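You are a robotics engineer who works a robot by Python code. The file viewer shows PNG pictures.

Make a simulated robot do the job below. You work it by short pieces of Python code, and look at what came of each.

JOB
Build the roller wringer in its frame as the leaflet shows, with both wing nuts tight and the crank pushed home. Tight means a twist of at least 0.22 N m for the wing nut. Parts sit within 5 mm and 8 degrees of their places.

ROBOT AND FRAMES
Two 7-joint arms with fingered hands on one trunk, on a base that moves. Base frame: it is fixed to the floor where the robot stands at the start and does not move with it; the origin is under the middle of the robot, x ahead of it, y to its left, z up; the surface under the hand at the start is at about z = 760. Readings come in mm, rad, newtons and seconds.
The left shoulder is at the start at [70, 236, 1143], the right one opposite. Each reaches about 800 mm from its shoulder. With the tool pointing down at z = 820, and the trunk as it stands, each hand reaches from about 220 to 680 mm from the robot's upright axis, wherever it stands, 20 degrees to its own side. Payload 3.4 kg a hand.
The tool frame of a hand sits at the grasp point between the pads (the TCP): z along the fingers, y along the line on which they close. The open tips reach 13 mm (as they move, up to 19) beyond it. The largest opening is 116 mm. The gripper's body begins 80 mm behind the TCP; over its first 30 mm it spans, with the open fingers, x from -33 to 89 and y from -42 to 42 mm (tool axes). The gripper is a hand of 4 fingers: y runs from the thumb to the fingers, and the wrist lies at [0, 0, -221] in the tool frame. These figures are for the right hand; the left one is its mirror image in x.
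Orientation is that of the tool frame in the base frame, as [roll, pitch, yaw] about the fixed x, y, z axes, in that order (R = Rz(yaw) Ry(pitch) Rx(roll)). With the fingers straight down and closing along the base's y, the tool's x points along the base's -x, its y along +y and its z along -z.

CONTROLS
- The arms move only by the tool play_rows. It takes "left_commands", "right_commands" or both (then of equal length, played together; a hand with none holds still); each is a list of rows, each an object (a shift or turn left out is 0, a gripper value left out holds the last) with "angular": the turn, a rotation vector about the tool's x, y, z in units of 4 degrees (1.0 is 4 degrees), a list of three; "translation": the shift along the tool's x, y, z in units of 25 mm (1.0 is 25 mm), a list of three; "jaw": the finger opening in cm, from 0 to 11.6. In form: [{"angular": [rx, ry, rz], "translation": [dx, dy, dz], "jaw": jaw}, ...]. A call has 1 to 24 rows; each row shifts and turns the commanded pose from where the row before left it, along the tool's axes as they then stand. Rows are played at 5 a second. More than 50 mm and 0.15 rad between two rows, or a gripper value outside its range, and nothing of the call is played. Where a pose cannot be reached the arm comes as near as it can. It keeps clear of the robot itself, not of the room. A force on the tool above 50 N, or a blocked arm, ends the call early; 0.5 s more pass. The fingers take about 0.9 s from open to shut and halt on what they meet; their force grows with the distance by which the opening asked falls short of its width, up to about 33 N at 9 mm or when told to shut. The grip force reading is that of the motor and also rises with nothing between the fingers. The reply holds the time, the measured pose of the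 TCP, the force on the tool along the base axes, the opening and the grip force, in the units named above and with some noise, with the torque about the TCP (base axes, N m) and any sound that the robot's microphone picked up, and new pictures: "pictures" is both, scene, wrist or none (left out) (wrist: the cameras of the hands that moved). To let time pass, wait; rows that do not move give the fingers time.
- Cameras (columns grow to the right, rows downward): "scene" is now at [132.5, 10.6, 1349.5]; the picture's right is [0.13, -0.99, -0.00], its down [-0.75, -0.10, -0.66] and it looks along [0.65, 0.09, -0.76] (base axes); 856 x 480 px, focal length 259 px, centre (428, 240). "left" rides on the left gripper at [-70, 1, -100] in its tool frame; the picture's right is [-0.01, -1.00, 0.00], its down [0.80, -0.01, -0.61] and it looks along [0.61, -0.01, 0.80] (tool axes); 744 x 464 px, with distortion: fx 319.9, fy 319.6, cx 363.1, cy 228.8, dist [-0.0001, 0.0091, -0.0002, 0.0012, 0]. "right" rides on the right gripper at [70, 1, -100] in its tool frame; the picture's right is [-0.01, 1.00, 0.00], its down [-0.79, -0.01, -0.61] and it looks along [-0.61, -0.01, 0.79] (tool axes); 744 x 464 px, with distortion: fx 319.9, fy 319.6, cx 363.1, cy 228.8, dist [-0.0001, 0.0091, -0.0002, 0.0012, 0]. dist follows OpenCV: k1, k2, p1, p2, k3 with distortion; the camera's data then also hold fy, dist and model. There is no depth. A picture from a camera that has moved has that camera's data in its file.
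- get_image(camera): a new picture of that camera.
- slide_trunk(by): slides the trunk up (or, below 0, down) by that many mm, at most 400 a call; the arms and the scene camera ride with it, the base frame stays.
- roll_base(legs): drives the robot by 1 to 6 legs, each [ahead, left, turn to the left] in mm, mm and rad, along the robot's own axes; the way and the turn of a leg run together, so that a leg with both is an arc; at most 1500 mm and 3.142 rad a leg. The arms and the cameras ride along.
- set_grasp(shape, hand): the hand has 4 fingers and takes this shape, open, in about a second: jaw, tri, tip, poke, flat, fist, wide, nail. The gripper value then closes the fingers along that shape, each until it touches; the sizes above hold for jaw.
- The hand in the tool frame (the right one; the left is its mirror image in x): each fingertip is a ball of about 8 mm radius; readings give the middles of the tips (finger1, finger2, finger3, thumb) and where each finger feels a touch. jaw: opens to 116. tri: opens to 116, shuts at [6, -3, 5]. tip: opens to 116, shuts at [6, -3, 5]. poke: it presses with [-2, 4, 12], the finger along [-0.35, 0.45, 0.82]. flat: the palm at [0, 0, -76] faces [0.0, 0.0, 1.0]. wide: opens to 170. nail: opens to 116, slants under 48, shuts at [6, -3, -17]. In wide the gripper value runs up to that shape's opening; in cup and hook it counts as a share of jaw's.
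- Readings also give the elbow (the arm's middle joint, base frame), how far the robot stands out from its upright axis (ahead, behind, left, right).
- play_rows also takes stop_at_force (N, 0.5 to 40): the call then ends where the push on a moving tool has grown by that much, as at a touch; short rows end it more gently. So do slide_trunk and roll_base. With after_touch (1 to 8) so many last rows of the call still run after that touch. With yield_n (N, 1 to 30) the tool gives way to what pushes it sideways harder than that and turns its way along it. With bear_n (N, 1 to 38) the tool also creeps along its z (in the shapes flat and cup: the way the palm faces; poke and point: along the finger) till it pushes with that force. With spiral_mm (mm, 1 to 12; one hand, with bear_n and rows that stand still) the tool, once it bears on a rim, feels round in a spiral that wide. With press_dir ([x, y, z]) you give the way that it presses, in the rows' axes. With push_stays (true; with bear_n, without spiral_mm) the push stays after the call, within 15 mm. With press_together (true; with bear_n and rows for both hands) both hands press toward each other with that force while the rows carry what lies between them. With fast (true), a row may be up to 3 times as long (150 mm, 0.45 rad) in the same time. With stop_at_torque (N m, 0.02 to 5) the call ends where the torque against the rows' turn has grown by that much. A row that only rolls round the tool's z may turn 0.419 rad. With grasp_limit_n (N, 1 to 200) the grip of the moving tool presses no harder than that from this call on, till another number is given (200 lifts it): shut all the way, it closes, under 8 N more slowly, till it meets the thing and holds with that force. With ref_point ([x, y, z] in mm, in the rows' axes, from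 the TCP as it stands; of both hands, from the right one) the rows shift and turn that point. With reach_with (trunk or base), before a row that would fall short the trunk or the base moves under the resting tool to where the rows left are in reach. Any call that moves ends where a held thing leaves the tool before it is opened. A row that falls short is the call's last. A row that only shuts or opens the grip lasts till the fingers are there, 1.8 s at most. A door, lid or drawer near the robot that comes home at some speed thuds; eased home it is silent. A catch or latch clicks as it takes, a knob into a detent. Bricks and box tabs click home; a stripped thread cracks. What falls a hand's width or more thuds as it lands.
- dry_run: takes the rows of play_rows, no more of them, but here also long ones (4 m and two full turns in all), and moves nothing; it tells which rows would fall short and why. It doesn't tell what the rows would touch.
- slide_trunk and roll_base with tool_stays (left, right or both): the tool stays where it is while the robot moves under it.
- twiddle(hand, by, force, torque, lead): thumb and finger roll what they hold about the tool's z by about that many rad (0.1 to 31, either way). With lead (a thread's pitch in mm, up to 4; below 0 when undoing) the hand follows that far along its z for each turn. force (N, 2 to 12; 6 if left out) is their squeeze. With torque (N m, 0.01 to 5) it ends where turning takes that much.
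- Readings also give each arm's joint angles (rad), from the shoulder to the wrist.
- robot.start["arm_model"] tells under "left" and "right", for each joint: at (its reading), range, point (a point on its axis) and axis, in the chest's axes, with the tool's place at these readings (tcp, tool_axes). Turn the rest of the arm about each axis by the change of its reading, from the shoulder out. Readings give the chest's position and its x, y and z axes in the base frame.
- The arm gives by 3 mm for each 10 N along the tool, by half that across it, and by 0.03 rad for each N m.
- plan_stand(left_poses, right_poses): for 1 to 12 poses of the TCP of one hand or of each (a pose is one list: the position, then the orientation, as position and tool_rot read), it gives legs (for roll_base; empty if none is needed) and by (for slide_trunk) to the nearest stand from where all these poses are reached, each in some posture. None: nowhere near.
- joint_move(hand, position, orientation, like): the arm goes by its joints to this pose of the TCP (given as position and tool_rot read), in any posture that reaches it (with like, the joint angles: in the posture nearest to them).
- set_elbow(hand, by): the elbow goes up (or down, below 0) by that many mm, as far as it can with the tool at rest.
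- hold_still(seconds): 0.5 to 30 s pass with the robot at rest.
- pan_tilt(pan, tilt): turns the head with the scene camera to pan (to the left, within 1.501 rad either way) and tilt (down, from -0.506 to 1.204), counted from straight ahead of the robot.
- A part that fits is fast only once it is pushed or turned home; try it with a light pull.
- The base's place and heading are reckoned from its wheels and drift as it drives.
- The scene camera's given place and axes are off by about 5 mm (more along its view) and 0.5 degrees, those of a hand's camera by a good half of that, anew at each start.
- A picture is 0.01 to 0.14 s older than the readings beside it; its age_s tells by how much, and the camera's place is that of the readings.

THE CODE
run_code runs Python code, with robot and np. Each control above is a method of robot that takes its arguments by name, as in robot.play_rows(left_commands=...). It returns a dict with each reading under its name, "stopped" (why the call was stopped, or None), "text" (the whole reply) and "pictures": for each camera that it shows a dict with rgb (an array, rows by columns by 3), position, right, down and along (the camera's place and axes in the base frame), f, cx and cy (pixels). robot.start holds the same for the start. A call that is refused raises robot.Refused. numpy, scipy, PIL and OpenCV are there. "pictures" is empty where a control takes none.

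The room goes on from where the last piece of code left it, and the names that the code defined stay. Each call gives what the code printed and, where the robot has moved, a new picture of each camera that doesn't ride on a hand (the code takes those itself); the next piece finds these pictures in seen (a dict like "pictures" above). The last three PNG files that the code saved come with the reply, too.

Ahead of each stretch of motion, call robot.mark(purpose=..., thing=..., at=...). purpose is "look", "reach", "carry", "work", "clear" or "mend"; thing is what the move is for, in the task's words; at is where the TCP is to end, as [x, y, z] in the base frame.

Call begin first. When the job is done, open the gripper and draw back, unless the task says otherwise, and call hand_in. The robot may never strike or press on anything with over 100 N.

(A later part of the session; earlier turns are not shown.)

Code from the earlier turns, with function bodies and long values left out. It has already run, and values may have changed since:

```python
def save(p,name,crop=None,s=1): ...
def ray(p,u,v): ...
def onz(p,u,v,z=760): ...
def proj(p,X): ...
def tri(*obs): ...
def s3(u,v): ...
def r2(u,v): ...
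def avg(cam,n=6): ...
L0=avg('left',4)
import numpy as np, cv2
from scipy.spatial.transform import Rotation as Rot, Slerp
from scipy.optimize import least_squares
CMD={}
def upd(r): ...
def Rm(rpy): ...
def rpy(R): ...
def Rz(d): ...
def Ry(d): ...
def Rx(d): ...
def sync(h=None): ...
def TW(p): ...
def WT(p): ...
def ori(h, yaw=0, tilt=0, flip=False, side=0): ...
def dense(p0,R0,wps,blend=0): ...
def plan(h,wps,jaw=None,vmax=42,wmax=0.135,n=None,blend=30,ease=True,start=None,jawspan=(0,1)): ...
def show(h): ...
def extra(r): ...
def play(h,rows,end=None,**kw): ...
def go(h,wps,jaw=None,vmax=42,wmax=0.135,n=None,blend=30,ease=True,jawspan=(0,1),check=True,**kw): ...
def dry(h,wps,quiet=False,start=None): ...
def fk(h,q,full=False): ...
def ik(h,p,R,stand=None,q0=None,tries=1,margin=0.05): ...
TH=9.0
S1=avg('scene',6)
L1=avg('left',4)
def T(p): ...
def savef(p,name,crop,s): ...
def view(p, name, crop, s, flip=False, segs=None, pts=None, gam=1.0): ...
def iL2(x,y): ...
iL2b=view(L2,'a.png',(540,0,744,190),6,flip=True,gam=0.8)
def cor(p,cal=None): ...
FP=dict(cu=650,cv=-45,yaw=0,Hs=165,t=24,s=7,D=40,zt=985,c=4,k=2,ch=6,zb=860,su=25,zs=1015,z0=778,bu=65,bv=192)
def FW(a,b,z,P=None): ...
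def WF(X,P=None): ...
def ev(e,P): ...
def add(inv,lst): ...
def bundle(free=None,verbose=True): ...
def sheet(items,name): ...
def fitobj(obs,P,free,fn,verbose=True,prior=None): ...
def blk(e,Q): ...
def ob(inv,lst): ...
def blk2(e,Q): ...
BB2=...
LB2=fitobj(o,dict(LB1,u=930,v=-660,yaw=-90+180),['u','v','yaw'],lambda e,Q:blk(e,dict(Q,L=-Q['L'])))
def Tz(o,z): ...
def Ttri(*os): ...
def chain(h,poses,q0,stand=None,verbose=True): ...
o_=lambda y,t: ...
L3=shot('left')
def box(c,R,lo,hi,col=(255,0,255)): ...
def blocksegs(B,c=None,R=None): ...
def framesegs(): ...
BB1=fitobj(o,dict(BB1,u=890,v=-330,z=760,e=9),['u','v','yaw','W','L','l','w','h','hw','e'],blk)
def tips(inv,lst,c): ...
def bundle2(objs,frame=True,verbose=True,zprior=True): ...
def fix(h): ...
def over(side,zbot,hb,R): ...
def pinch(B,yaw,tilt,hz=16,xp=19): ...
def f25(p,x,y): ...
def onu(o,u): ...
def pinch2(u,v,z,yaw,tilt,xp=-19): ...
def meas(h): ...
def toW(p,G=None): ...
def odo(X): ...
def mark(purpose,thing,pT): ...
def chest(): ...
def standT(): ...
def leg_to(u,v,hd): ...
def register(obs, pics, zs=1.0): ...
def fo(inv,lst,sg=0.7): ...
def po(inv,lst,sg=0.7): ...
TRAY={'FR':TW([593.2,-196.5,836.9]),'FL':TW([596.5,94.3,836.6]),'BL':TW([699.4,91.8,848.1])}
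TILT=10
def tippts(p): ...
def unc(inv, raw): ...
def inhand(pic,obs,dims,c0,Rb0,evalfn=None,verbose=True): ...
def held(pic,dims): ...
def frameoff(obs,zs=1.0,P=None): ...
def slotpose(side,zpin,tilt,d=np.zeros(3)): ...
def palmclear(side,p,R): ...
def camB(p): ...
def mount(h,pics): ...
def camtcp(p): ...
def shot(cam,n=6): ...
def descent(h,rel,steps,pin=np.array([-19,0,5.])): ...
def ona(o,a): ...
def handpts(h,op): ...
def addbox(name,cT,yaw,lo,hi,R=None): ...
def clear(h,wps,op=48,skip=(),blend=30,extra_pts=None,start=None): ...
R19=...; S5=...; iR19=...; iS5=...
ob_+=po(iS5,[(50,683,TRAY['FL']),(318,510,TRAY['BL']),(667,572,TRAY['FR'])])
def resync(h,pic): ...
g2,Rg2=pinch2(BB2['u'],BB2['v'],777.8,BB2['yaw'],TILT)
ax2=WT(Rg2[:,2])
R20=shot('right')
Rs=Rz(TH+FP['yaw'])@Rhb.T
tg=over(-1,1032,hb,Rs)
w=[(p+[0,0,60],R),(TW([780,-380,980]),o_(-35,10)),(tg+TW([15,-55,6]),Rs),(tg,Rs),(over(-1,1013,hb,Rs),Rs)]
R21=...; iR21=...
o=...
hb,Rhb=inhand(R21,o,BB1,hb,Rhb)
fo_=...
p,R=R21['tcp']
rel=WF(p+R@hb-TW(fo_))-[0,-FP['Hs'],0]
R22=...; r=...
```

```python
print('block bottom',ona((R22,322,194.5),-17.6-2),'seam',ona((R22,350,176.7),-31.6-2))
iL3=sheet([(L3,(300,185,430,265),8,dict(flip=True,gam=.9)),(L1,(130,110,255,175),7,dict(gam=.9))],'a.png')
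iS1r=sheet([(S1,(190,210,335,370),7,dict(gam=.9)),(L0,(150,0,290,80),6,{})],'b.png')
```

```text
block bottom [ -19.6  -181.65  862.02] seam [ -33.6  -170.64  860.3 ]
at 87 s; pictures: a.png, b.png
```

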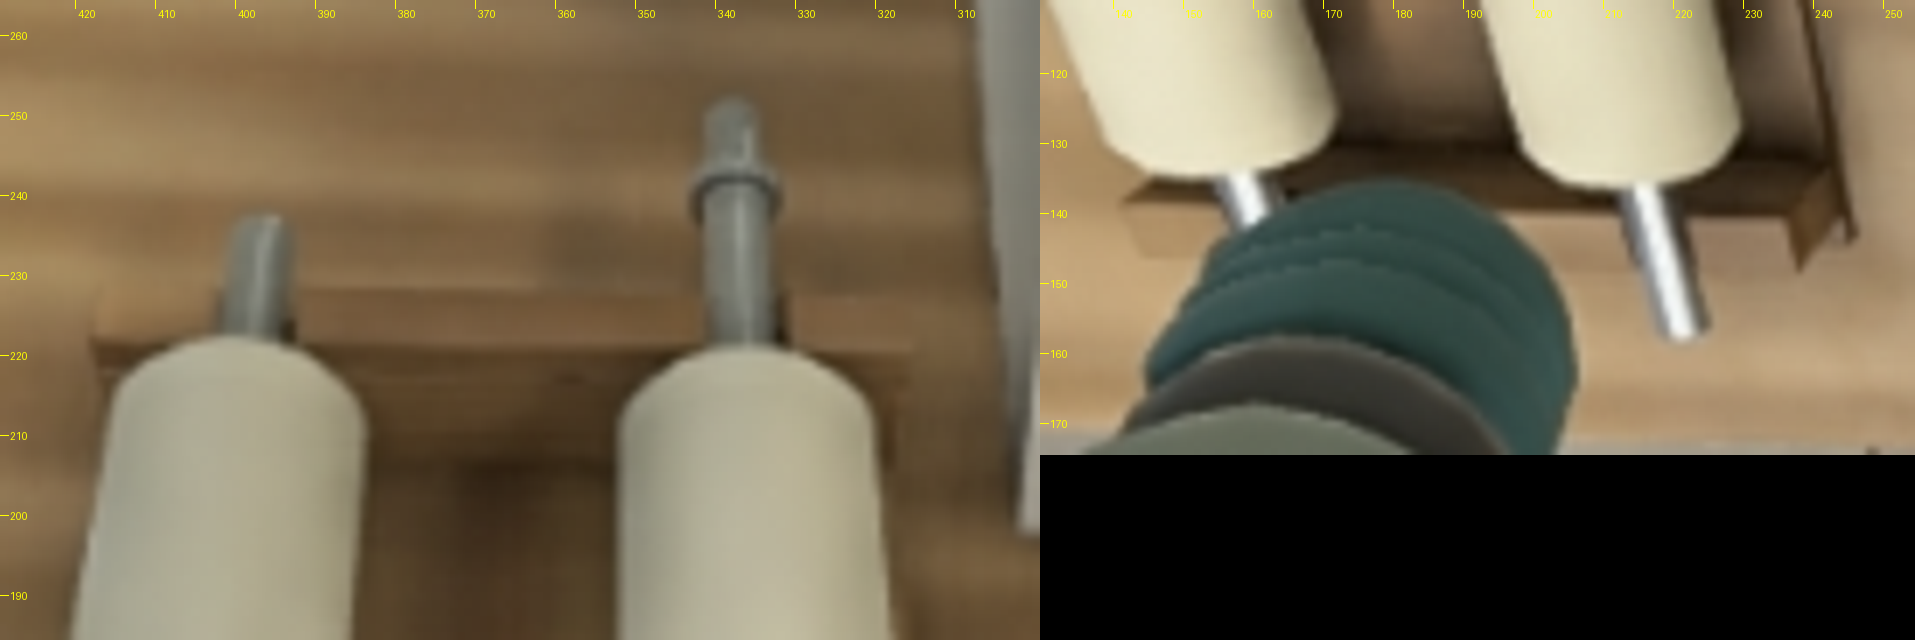

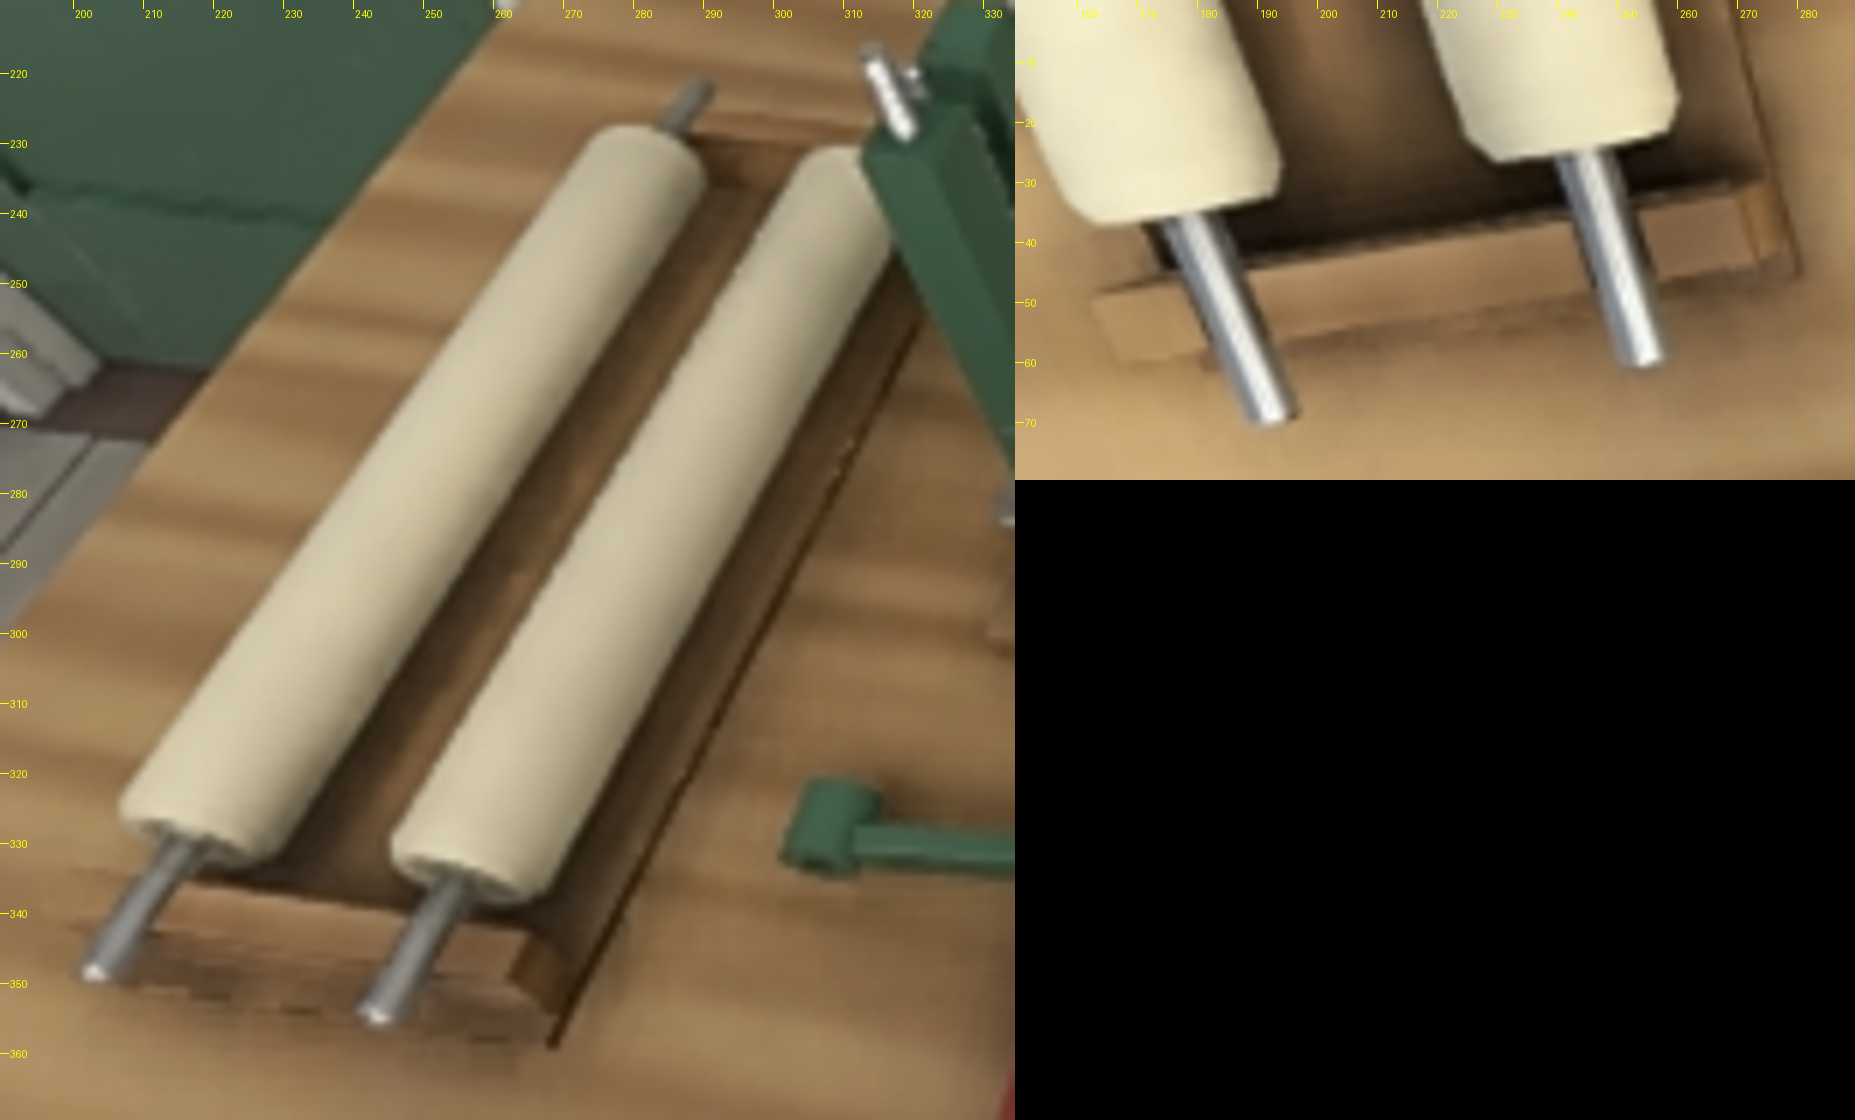

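```python
def rollaxis(Q):
    R=Rz(TH+Q['yaw'])@Ry(-Q.get('pit',0)); return TW([Q['u'],Q['v'],Q['z']]),R
def cylres(p,u,v,kind,Q,s,rho,c=None,R=None):
    if c is None: c,R=rollaxis(Q)
    pc=cor(p)
    if kind=='side':
        O,d=ray(pc,u,v);n=np.cross(d,R[:,0]);n/=np.linalg.norm(n);dist=np.linalg.norm(np.cross(c-O,R[:,0]))/np.linalg.norm(np.cross(d,R[:,0]))
        return [(abs((c-O)@n)-rho)*p['f']/dist]
    if kind=='rim':
        t=np.linspace(0,2*np.pi,361);X=c+s*R[:,0]+rho*(np.cos(t)[:,None]*R[:,1]+np.sin(t)[:,None]*R[:,2]);q=proj(pc,X)
        d=np.linalg.norm(q-[u,v],axis=1);i=d[:-1].argmin();tg=q[i+1]-q[i-1 if i else -2];tg/=np.linalg.norm(tg)+1e-9
        e=np.array([u,v])-q[i];nrm=tg[0]*e[1]-tg[1]*e[0]
        return [np.sign(nrm)*d[i] if d[i]>1.5 else nrm]
    if kind=='pt': return list(proj(pc,c+s*R[:,0])[0]-[u,v])
def fitcyl(obs,Q,free,prior=None):
    def f(x):
        P=dict(Q);P.update(zip(free,x));r=[]
        for p,u,v,(kind,s,rho) in obs: r+=cylres(p,u,v,kind,P,eval(s,{},P),eval(rho,{},P))
        for k,(m,sg) in (prior or {}).items(): r.append((P[k]-m)/sg*.5)
        return np.array(r)
    s=least_squares(f,[Q[k] for k in free],loss='soft_l1',diff_step=None,x_scale=1.0);Q.update(zip(free,[float(x) for x in s.x]))
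    print({k:round(v,2) for k,v in Q.items()},np.round(s.fun,1).tolist());return Q
sd=('side','0','r');ss=('side','0','rs')
oA=ob(iL3,[(618,440,sd),(619,630,sd),(874,430,sd),(893,630,sd),(745,346,('rim','hl','r-2')),(704,300,ss),(772,300,ss),(735,158,('rim','sc+wc','rc')),(735,176,('rim','sc','rc')),(689,200,('side','0','rc')),(781,200,('side','0','rc')),(732,96,('rim','se','re')),(704,135,('side','0','re')),(758,135,('side','0','re')),(1485,10,sd),(1521,145,sd),(1702,10,sd),(1741,125,sd),(1620,187,('rim','-hl','r-2')),(1683,340,('rim','-hs','rs'))])
oA+=ob(iS1r,[(392,835,sd),(700,335,sd),(555,880,sd),(890,255,sd),(378,1014,('pt','-hs','0'))])
oA+=ob(iL2b,[(752,78,('rim','se','re')),(632,172,('side','0','rc')),(737,187,('side','0','rc')),(620,470,sd),(435,371,('rim','hl','r-2')),(545,310,ss),(650,262,ss)])
RA=fitcyl(oA,dict(u=640,v=260,z=805,yaw=0,r=21,rs=6,hl=142,hs=185,sc=200,wc=4,rc=9,se=228,re=5),['u','v','z','yaw','r','rs','hl','hs','sc','wc','rc','se','re'])
oB=ob(iL3,[(115,405,sd),(72,630,sd),(368,425,sd),(352,630,sd),(240,336,('rim','hl','r-2')),(262,213,('rim','hs','rs')),(1055,15,sd),(1103,138,sd),(1298,10,sd),(1338,112,sd),(1220,178,('rim','-hl','r-2'))])
oB+=ob(iS1r,[(95,970,('pt','-hs','0')),(122,795,sd),(570,160,sd),(700,195,sd),(285,838,sd)])
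RB=fitcyl(oB,dict(RA,v=340),['u','v','z','yaw','r','hl','hs'])
```

```text
{'u': 633.56, 'v': 253.47, 'z': 801.14, 'yaw': -0.46, 'r': 22.07, 'rs': 5.75, 'hl': 150.51, 'hs': 191.89, 'sc': 209.86, 'wc': 5.07, 'rc': 8.63, 'se': 221.59, 're': 4.58} [0.4, 0.4, 0.3, 0.4, 5.7, 0.5, 0.2, -0.0, 0.0, -0.0, 0.2, 1.1, 0.4, 0.5, -0.4, 0.1, -0.9, 0.5, 0.0, 0.5, 0.3, -0.1, 0.7, 0.3, 0.2, 0.9, 0.4, -0.1, -0.2, -0.7, 0.6, -0.2, -1.2]
{'u': 628.51, 'v': 339.66, 'z': 809.38, 'yaw': 0.52, 'r': 21.92, 'rs': 5.75, 'hl': 141.16, 'hs': 188.43, 'sc': 209.86, 'wc': 5.07, 'rc': 8.63, 'se': 221.59, 're': 4.58} [-0.3, 1.0, 0.2, -0.3, 1.2, 2.0, -0.3, 0.2, -0.2, 0.0, 0.8, -0.1, 1.2, -0.2, -0.5, 1.2, 0.3]
at 87 s; pictures: none, as the robot has not moved
```

```python
p,R=CMD['right']
LB2.update(yaw=-92.2,z=761.5,W=17.6,L=17.4,l=11.6,h=35.5)
g3,Rg3=pinch2(LB2['u'],LB2['v'],789,LB2['yaw'],TILT+3);ax3=WT(Rg3[:,2])
w=[(p+TW([-12,0,60]),o_(0,38)),(TW([628,-219,1000]),o_(0,18)),(TW([650,-222,1052]),o_(0,10)),(TW([770,-350,1040]),o_(-20,10)),(TW([880,-560,940]),o_(-70,12)),(TW(g3-ax3*75),Rg3)]
t=dry('right',w+[(TW(g3),Rg3)]);c=clear('right',w,blend=30)
if 'every' in t and min(c.values())>5:
    mark('clear','second lower bearing block',[650,-222,1052])
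    r=upd(robot.play_rows(right_commands=[{'jaw':4.8}]))
    rows,end=plan('right',w,blend=30);k=next(i for i in range(len(rows)) if i>=7)
    mark('reach','far upper bearing block',g3)
    r=play('right',rows,end)
    R23=shot('right')
    iR23=unc(view(cor(R23),'r.png',(250,110,480,300),6,flip=True,gam=.9,segs=blocksegs(LB2)),R23)
```

```text
22 every row is in reach
right fingertips at the last pose, as now bent (base frame): [[1038.0, -485.0, 779.0], [1043.0, -522.0, 787.0], [999.0, -527.0, 787.0], [996.0, -490.0, 779.0]]
clear {'postR': 9.4, 'studR': 12.1, 'tray': -0.4, 'wall': 17.4}
at 87 s; pictures: scene
```

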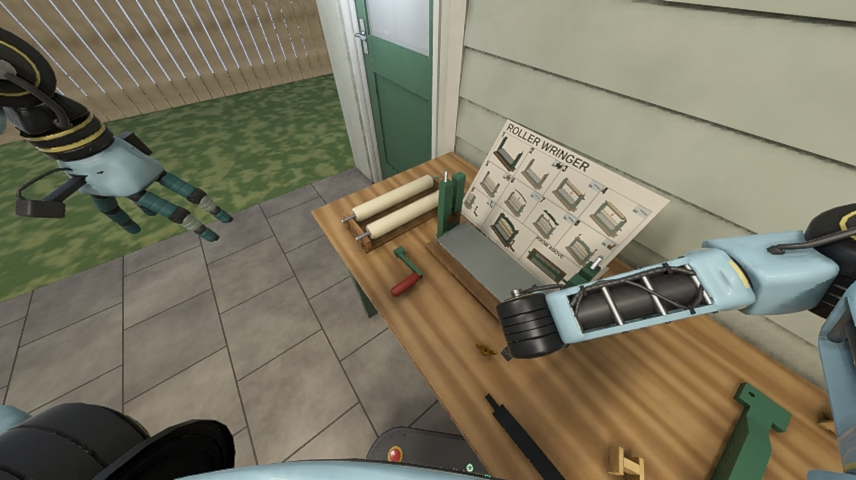

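```python
mark('clear','second lower bearing block',[650,-222,1052])
r=upd(robot.play_rows(right_commands=[{'jaw':4.8}]))
mark('reach','far upper bearing block',g3)
r=go('right',w,blend=30)
R23=shot('right')
iR23=unc(view(cor(R23),'r.png',(250,110,480,300),6,flip=True,gam=.9,segs=blocksegs(LB2)),R23)
S6=shot('scene');view(S6,'a.png',(420,160,660,370),5,gam=.7)
```

```text
> right joints allow a turn about the tool's z of: [2.618, -3.316]
right T [ 934.93 -631.16  861.97] z [-0.008, -0.223, -0.975] y [0.999, -0.04, 0.001] F [-0.24  1.05  0.3 ] M [0.02, -0.0, -0.01] open 47.8 gf 0.1 q [1.778, 1.621, -1.979, 1.166, 1.429, -1.461, 0.387] t 93.3
at 93 s; pictures: scene, r.png, a.png
```

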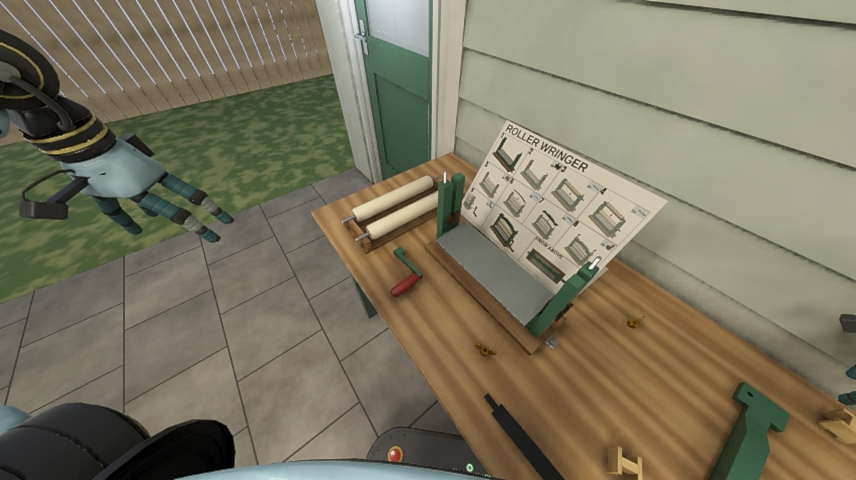

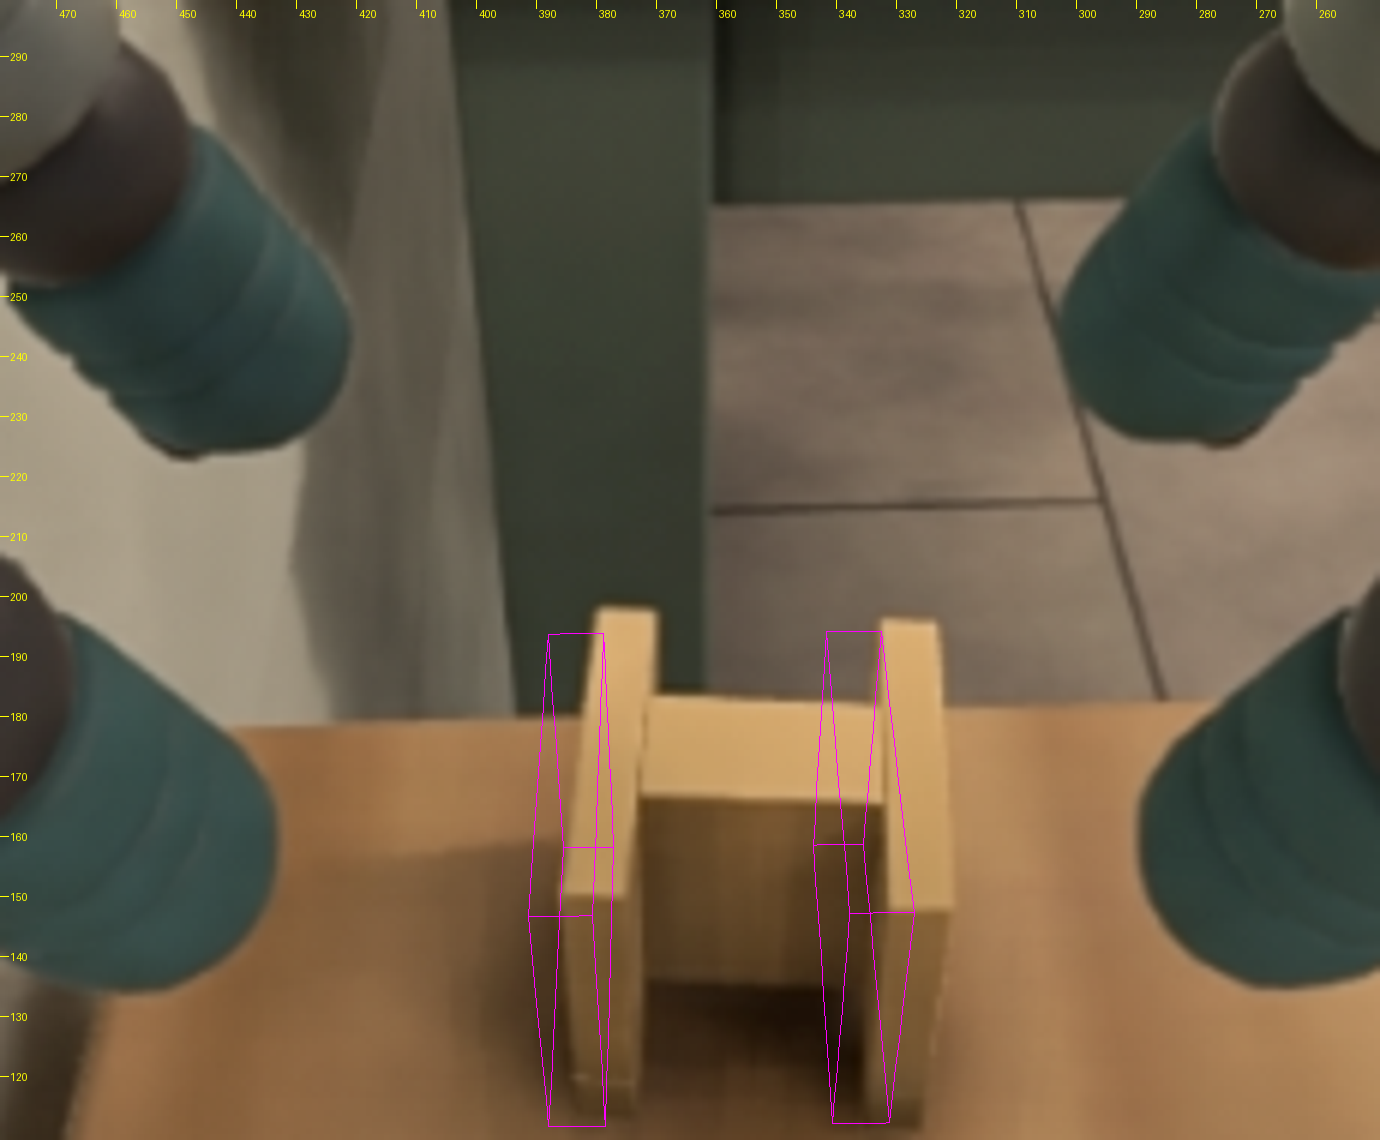

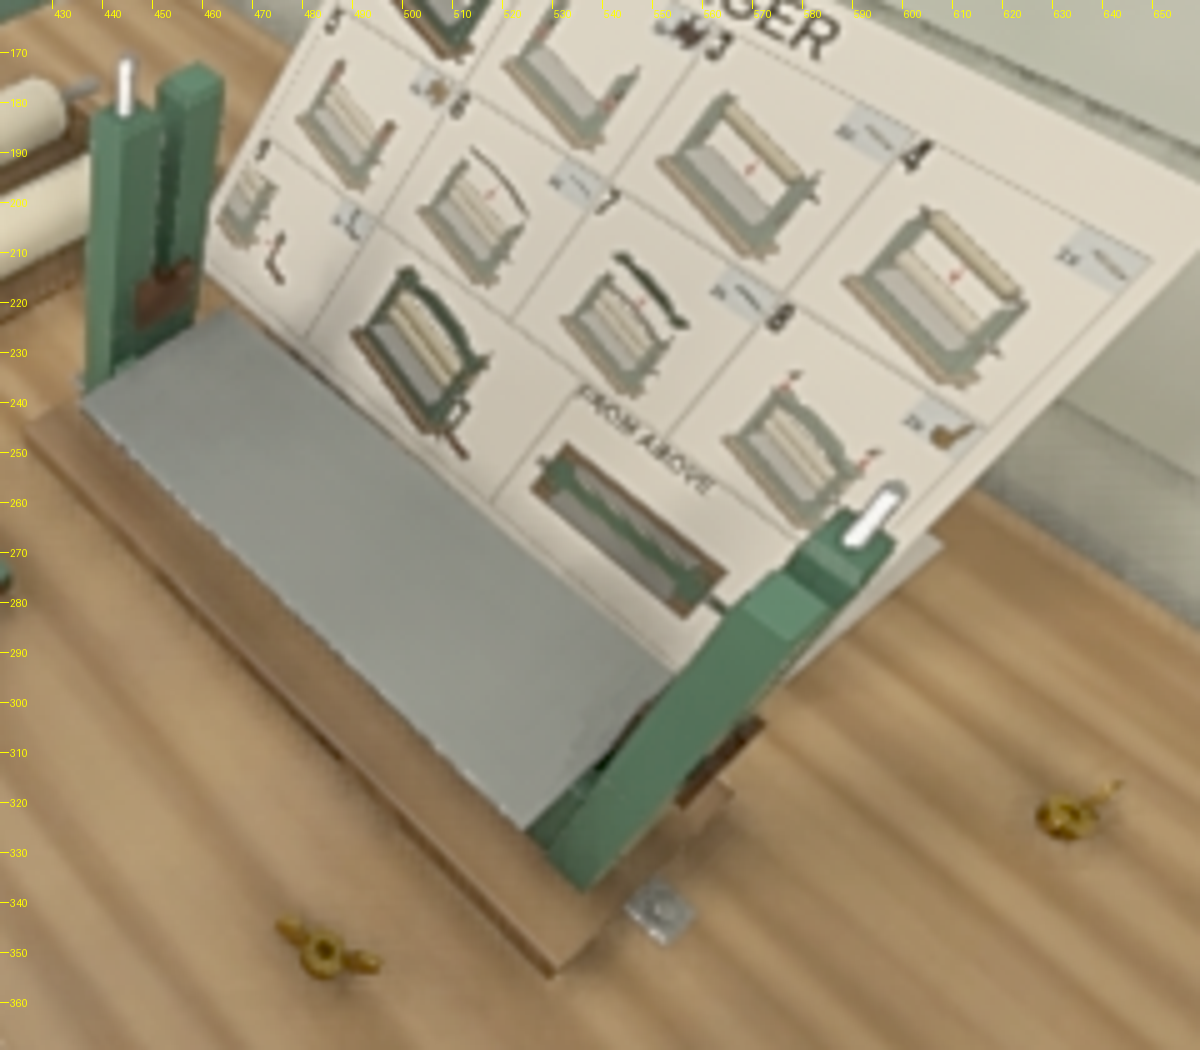

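```python
o=ob(iR23,[(597,607,'W,L,h'),(657,609,'W,l,h'),(881,619,'W,-l,h'),(938,622,'W,-L,h'),(561,893,'-W,L,h'),(625,897,'-W,l,h'),(889,907,'-W,-l,h'),(954,909,'-W,-L,h'),(576,1113,'-W,L,0'),(634,1116,'-W,l,0'),(866,1127,'-W,-l,0'),(923,1129,'-W,-L,0'),(641,794,'-w,l,h'),(885,803,'-w,-l,h'),(647,980,'-w,l,hn')])
LB2['hn']=7
fitobj(o,LB2,['u','v','yaw','h','W','hn'],blk)
resync('right',R23)
g3,Rg3=pinch2(LB2['u'],LB2['v'],789.5,LB2['yaw'],TILT+3);ax3=WT(Rg3[:,2])
r=go('right',[(TW(g3-ax3*38),Rg3),(TW(g3),Rg3)],vmax=20,blend=15)
R24=shot('right');print(WT(R24['tcp'][0])-g3)
iR24=unc(view(cor(R24),'r.png',(220,100,510,320),4,flip=True,segs=blocksegs(LB2),gam=.9),R24)
```

```text
{'u': 925.97, 'v': -665.22, 'z': 761.5, 'yaw': -95.97, 'W': 18.03, 'L': 17.4, 'l': 11.6, 'w': 6.51, 'h': 37.11, 'hn': 6.94} rms 0.35 max 0.83
  > right joints allow a turn about the tool's z of: [2.443, -3.316]
right T [ 926.05 -646.23  787.77] z [-0.022, -0.223, -0.975] y [0.995, -0.103, 0.001] F [0.02 0.1  0.7 ] M [0.01, 0.01, 0.01] open 47.8 gf 0.0 q [1.595, 1.543, -2.114, 1.058, 1.613, -1.208, 0.424] t 95.7
[-1.97  0.43 -0.15]
at 96 s; pictures: scene, r.png
```

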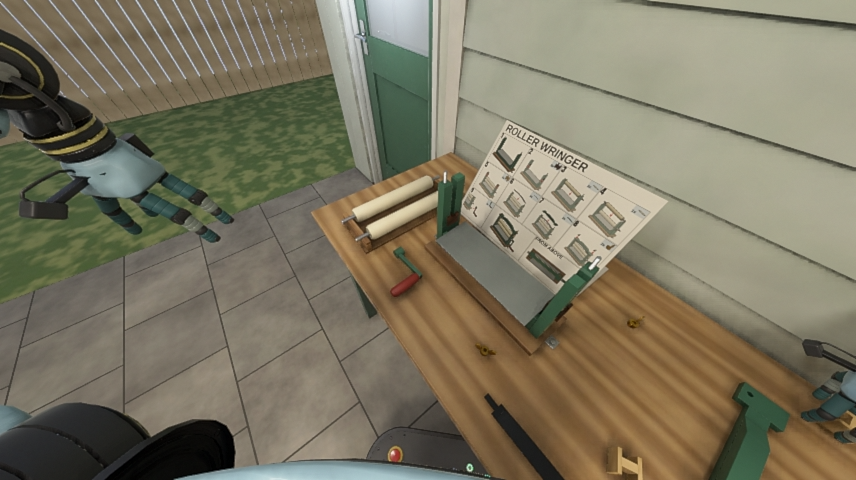

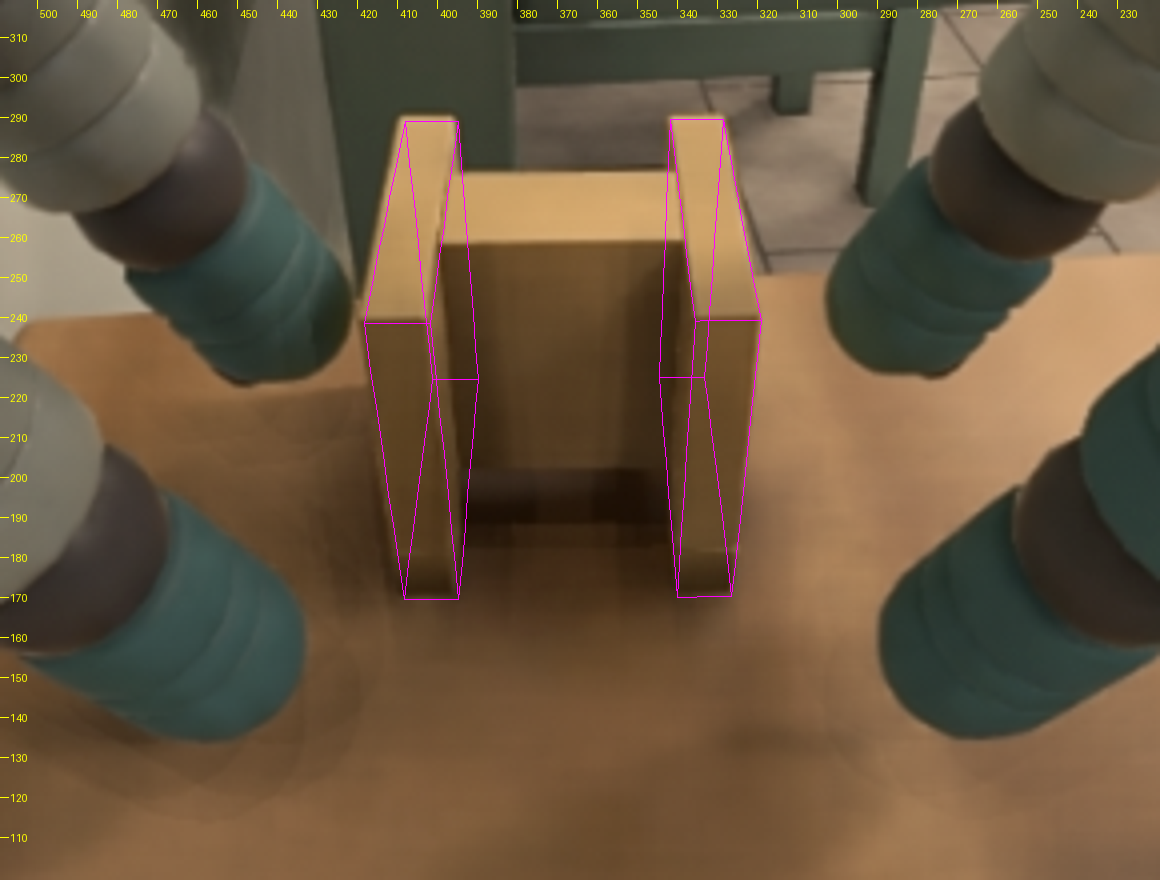

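```python
p,R=CMD['right']
r=play('right',[{'translation':[0,0.075,0],'jaw':2.7},{},{},{}],(p+R[:,1]*1.9,R),grasp_limit_n=20)
ol=lambda y,t:ori('left',y,t)
PR=[('LSt',*pinch2(657,112,1060,0,13)),('LSl',*pinch2(657,112,967,0,13)),('l1',*pinch2(560,-446,789,26,10)),('RSt',*pinch2(654,-215,1060,0,10)),('RSl',*pinch2(654,-215,967,0,10)),('spr',[465,-410,785],o_(-90,0)),('sprP',[655,-51,1040],o_(-90,0)),('bar',[705,-562,790],o_(0,0)),('barP',[655,-51,1060],o_(90,0)),('nut2',[838,-343,785],o_(-15,0)),('stR',[675,-215,1040],o_(0,0)),('crk',[524,150,775],o_(-90,0)),('crkP',[665,-285,895],o_(0,0))]
PL=[('rA',[633,253,808],ol(0,0)),('rB',[630,340,808],ol(0,0)),('pl',[655,-51,1040],ol(-90,0)),('pl2',[655,-51,895],ol(-90,0)),('nut1',[524,-171,785],ol(-50,0)),('stL',[635,112,1040],ol(0,0))]
for st in[(180,-85,16,1143),(170,-70,14,1160)]:
    print(st)
    for n,p_,R_ in PR: chain('right',[(n,p_,R_)],[1.6,0.7,-1.6,1.6,1.5,-1.5,0.],st)
    for n,p_,R_ in PL: chain('left',[(n,p_,R_)],[1.9,0.9,-1.8,1.6,-1.4,1.5,1.9],st)
```

```text
> right_touch: [-, [-18.4, 17.4, 5.0], [-19.1, -17.2, 5.4], -]
  > right joints allow a turn about the tool's z of: [2.443, -3.316]
right T [ 927.91 -646.6   787.17] z [-0.022, -0.223, -0.975] y [0.995, -0.103, 0.001] F [-0.42  0.57 -0.6 ] M [0.02, -0.03, -0.02] open 27.1 gf 0.1 q [1.592, 1.534, -2.114, 1.045, 1.621, -1.208, 0.417] t 97.0
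(180, -85, 16, 1143)
LSt        err 0.0 [ 1.85 -0.03 -1.5   1.2   1.59 -1.72 -0.07] elbow [ 551. -186. 1221.]
LSl        err 0.0 [ 1.69  0.   -1.6   1.31  1.47 -1.58  0.01] elbow [ 563. -192. 1177.]
l1         err 0.0 [ 1.23  2.11 -1.86  2.26  1.31 -0.84 -1.54] elbow [ 270. -563. 1175.]
RSt        err 0.0 [ 1.84  1.16 -1.4   2.15  1.73 -1.81 -0.29] elbow [ 500. -488. 1184.]
RSl        err 0.0 [ 1.69  1.23 -1.55  2.26  1.52 -1.61 -0.27] elbow [ 491. -500. 1158.]
spr        err 4.2 [ 1.43  2.18 -2.11  2.48  1.08 -1.13  0.67] elbow [ 243. -560. 1147.]
sprP       err 0.0 [ 1.84  0.55 -1.55  1.63  1.82 -1.71  1.38] elbow [ 572. -340. 1211.]
bar        err 0.0 [ 1.37  1.51 -1.79  1.29  1.68 -1.16 -1.54] elbow [ 424. -543. 1129.]
barP       err 0.0 [ 1.75  0.52 -1.38  1.6   1.74 -1.85 -1.74] elbow [ 577. -332. 1194.]
nut2       err 0.0 [ 1.32  0.82 -1.61  0.87  1.58 -1.29 -0.98] elbow [ 553. -411. 1090.]
stR        err 0.0 [ 1.77  1.05 -1.45  1.86  1.76 -1.83 -0.45] elbow [ 521. -465. 1179.]
crk        err 0.0 [ 1.23 -0.19 -1.67  1.16  1.28 -1.41  1.67] elbow [ 526. -149. 1053.]
crkP       err 0.0 [ 1.56  1.34 -1.65  2.02  1.53 -1.5  -0.61] elbow [ 469. -517. 1140.]
rA         err 0.0 [ 1.56  0.64 -1.92  1.41 -1.52  1.22  2.06] elbow [ 367.  362. 1132.]
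rB         err 0.0 [ 1.55  0.74 -1.91  1.28 -1.48  1.23  1.81] elbow [ 345.  380. 1130.]
pl         err 0.0 [ 1.87 -0.15 -1.59  1.01 -1.28  1.67  0.89] elbow [ 443.  165. 1222.]
pl2        err 0.0 [ 1.63 -0.12 -1.75  1.11 -1.43  1.43  0.94] elbow [ 454.  175. 1155.]
nut1       err 0.0 [ 1.43 -0.37 -1.91  1.28 -1.61  1.26  2.1 ] elbow [ 446.  108. 1101.]
stL        err 0.0 [ 1.95  0.38 -1.72  1.44 -1.22  1.61  2.33] elbow [ 397.  301. 1239.]
(170, -70, 14, 1160)
LSt        err 0.0 [ 1.82 -0.02 -1.52  1.22  1.57 -1.68 -0.09] elbow [ 540. -186. 1230.]
LSl        err 0.0 [ 1.66  0.01 -1.62  1.31  1.45 -1.55 -0.02] elbow [ 550. -191. 1185.]
l1         err 0.0 [ 1.24  2.   -1.89  2.16  1.32 -0.81 -1.57] elbow [ 271. -556. 1180.]
RSt        err 0.0 [ 1.8   1.16 -1.43  2.12  1.68 -1.76 -0.36] elbow [ 477. -483. 1196.]
RSl        err 0.0 [ 1.66  1.22 -1.58  2.21  1.48 -1.56 -0.33] elbow [ 470. -492. 1171.]
spr        err 0.0 [ 1.3   2.04 -2.03  2.4   1.1  -1.03  0.71] elbow [ 256. -555. 1175.]
sprP       err 0.0 [ 1.8   0.54 -1.55  1.61  1.78 -1.7   1.33] elbow [ 556. -336. 1218.]
bar        err 0.0 [ 1.27  1.38 -1.73  1.12  1.73 -1.14 -1.62] elbow [ 429. -520. 1133.]
barP       err 0.0 [ 1.73  0.52 -1.4   1.58  1.72 -1.81 -1.8 ] elbow [ 560. -330. 1205.]
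nut2       err 0.0 [ 1.28  0.64 -1.57  0.57  1.59 -1.28 -1.14] elbow [ 546. -364. 1093.]
stR        err 0.0 [ 1.74  1.03 -1.47  1.81  1.72 -1.79 -0.52] elbow [ 503. -457. 1192.]
crk        err 0.0 [ 1.2  -0.19 -1.68  1.14  1.25 -1.38  1.62] elbow [ 511. -147. 1061.]
crkP       err 0.0 [ 1.53  1.28 -1.67  1.94  1.51 -1.45 -0.67] elbow [ 456. -504. 1154.]
rA         err 0.0 [ 1.53  0.63 -1.93  1.4  -1.54  1.19  2.09] elbow [ 374.  368. 1141.]
rB         err 0.0 [ 1.52  0.75 -1.93  1.27 -1.49  1.19  1.85] elbow [ 350.  389. 1140.]
pl         err 0.0 [ 1.84 -0.16 -1.62  0.97 -1.3   1.65  0.89] elbow [ 444.  167. 1230.]
pl2        err 0.0 [ 1.6  -0.15 -1.77  1.04 -1.44  1.41  0.93] elbow [ 453.  173. 1162.]
nut1       err 0.0 [ 1.27 -0.37 -1.82  1.17 -1.77  1.34  2.05] elbow [ 434.  110. 1082.]
stL        err 0.0 [ 1.93  0.38 -1.74  1.44 -1.24  1.58  2.36] elbow [ 402.  309. 1248.]
at 97 s; pictures: scene
```

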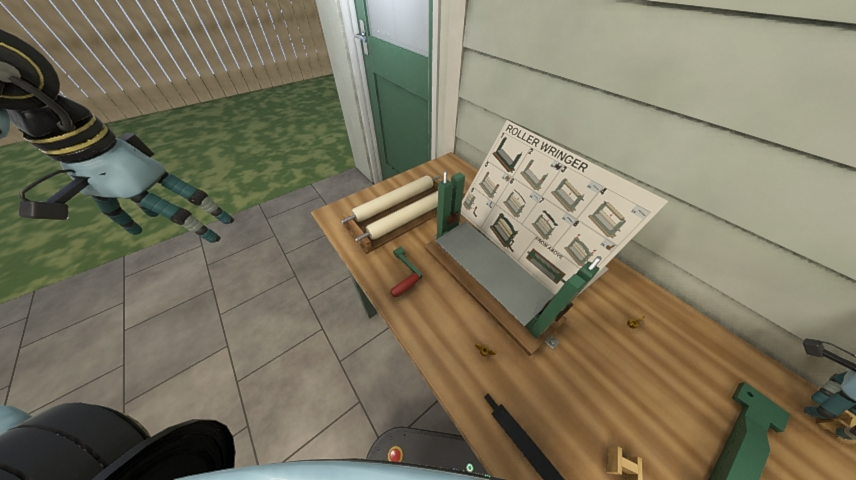

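```python
p,R=CMD['right']
w=[(p+TW([-5,5,70]),R),(TW([860,-520,980]),o_(-35,13)),(TW([802,-415,1060]),o_(25,13))]
t=dry('right',w);c=clear('right',w,op=27,blend=40)
if 'every' in t:
    mark('carry','far upper bearing block',[640,-420,1060])
    r=go('right',w,blend=40,vmax=32)
    if not r['stopped']:
        r=upd(robot.roll_base(legs=[leg_to(172,-75,15)]));extra(r);print(r['stopped'],standT());sync();show('right');show('left')
        S7=shot('scene');R25=shot('right')
        iS7=view(S7,'a.png',(380,180,620,330),7,gam=.8)
        iR25=view(R25,'r.png',(0,0,744,464),2.5,flip=True)
```

```text
19 every row is in reach
right fingertips at the last pose, as now bent (base frame): [[830.0, -290.0, 1050.0], [857.0, -263.0, 1056.0], [884.0, -304.0, 1056.0], [851.0, -321.0, 1049.0]]
clear {'wall': 19.2, 'table': 12.0, 'bar': 11.4}
  > right_touch: [-, [-19.6, 17.5, 5.4], [-19.1, -17.4, 4.8], -]
  > right joints allow a turn about the tool's z of: [3.84, -2.094]
right T [ 798.95 -413.55 1056.37] z [0.21, 0.088, -0.974] y [-0.418, 0.908, -0.008] F [ 0.74  0.19 -0.1 ] M [0.02, -0.0, 0.01] open 27.2 gf 0.1 q [1.944, 1.754, -1.461, 2.093, 1.599, -1.845, -0.906] t 102.3
  > right_touch: [-, [-19.4, 18.1, 5.5], [-18.5, -18.1, 4.8], -]
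None (array([ 169.22,  -74.29, 1140.97]), np.float64(15.641328470881785))
right T [ 635.81 -416.34 1055.77] z [0.225, -0.016, -0.974] y [0.063, 0.998, -0.002] F [ 0.18 -0.13  0.2 ] M [-0.01, 0.02, 0.03] open 27.0 gf 0.0 q [1.944, 1.756, -1.459, 2.087, 1.604, -1.843, -0.918] t 105.0
left T [ 402.67  445.57 1060.97] z [0.082, 0.025, -0.996] y [0.268, -0.963, -0.003] F [ 0.23 -0.44  0.1 ] M [0.01, 0.01, -0.02] open 115.9 gf 0.1 q [2.466, 1.635, -1.981, 1.965, -1.459, 1.953, 1.93] t 105.0
at 105 s; pictures: scene, a.png, r.png
```

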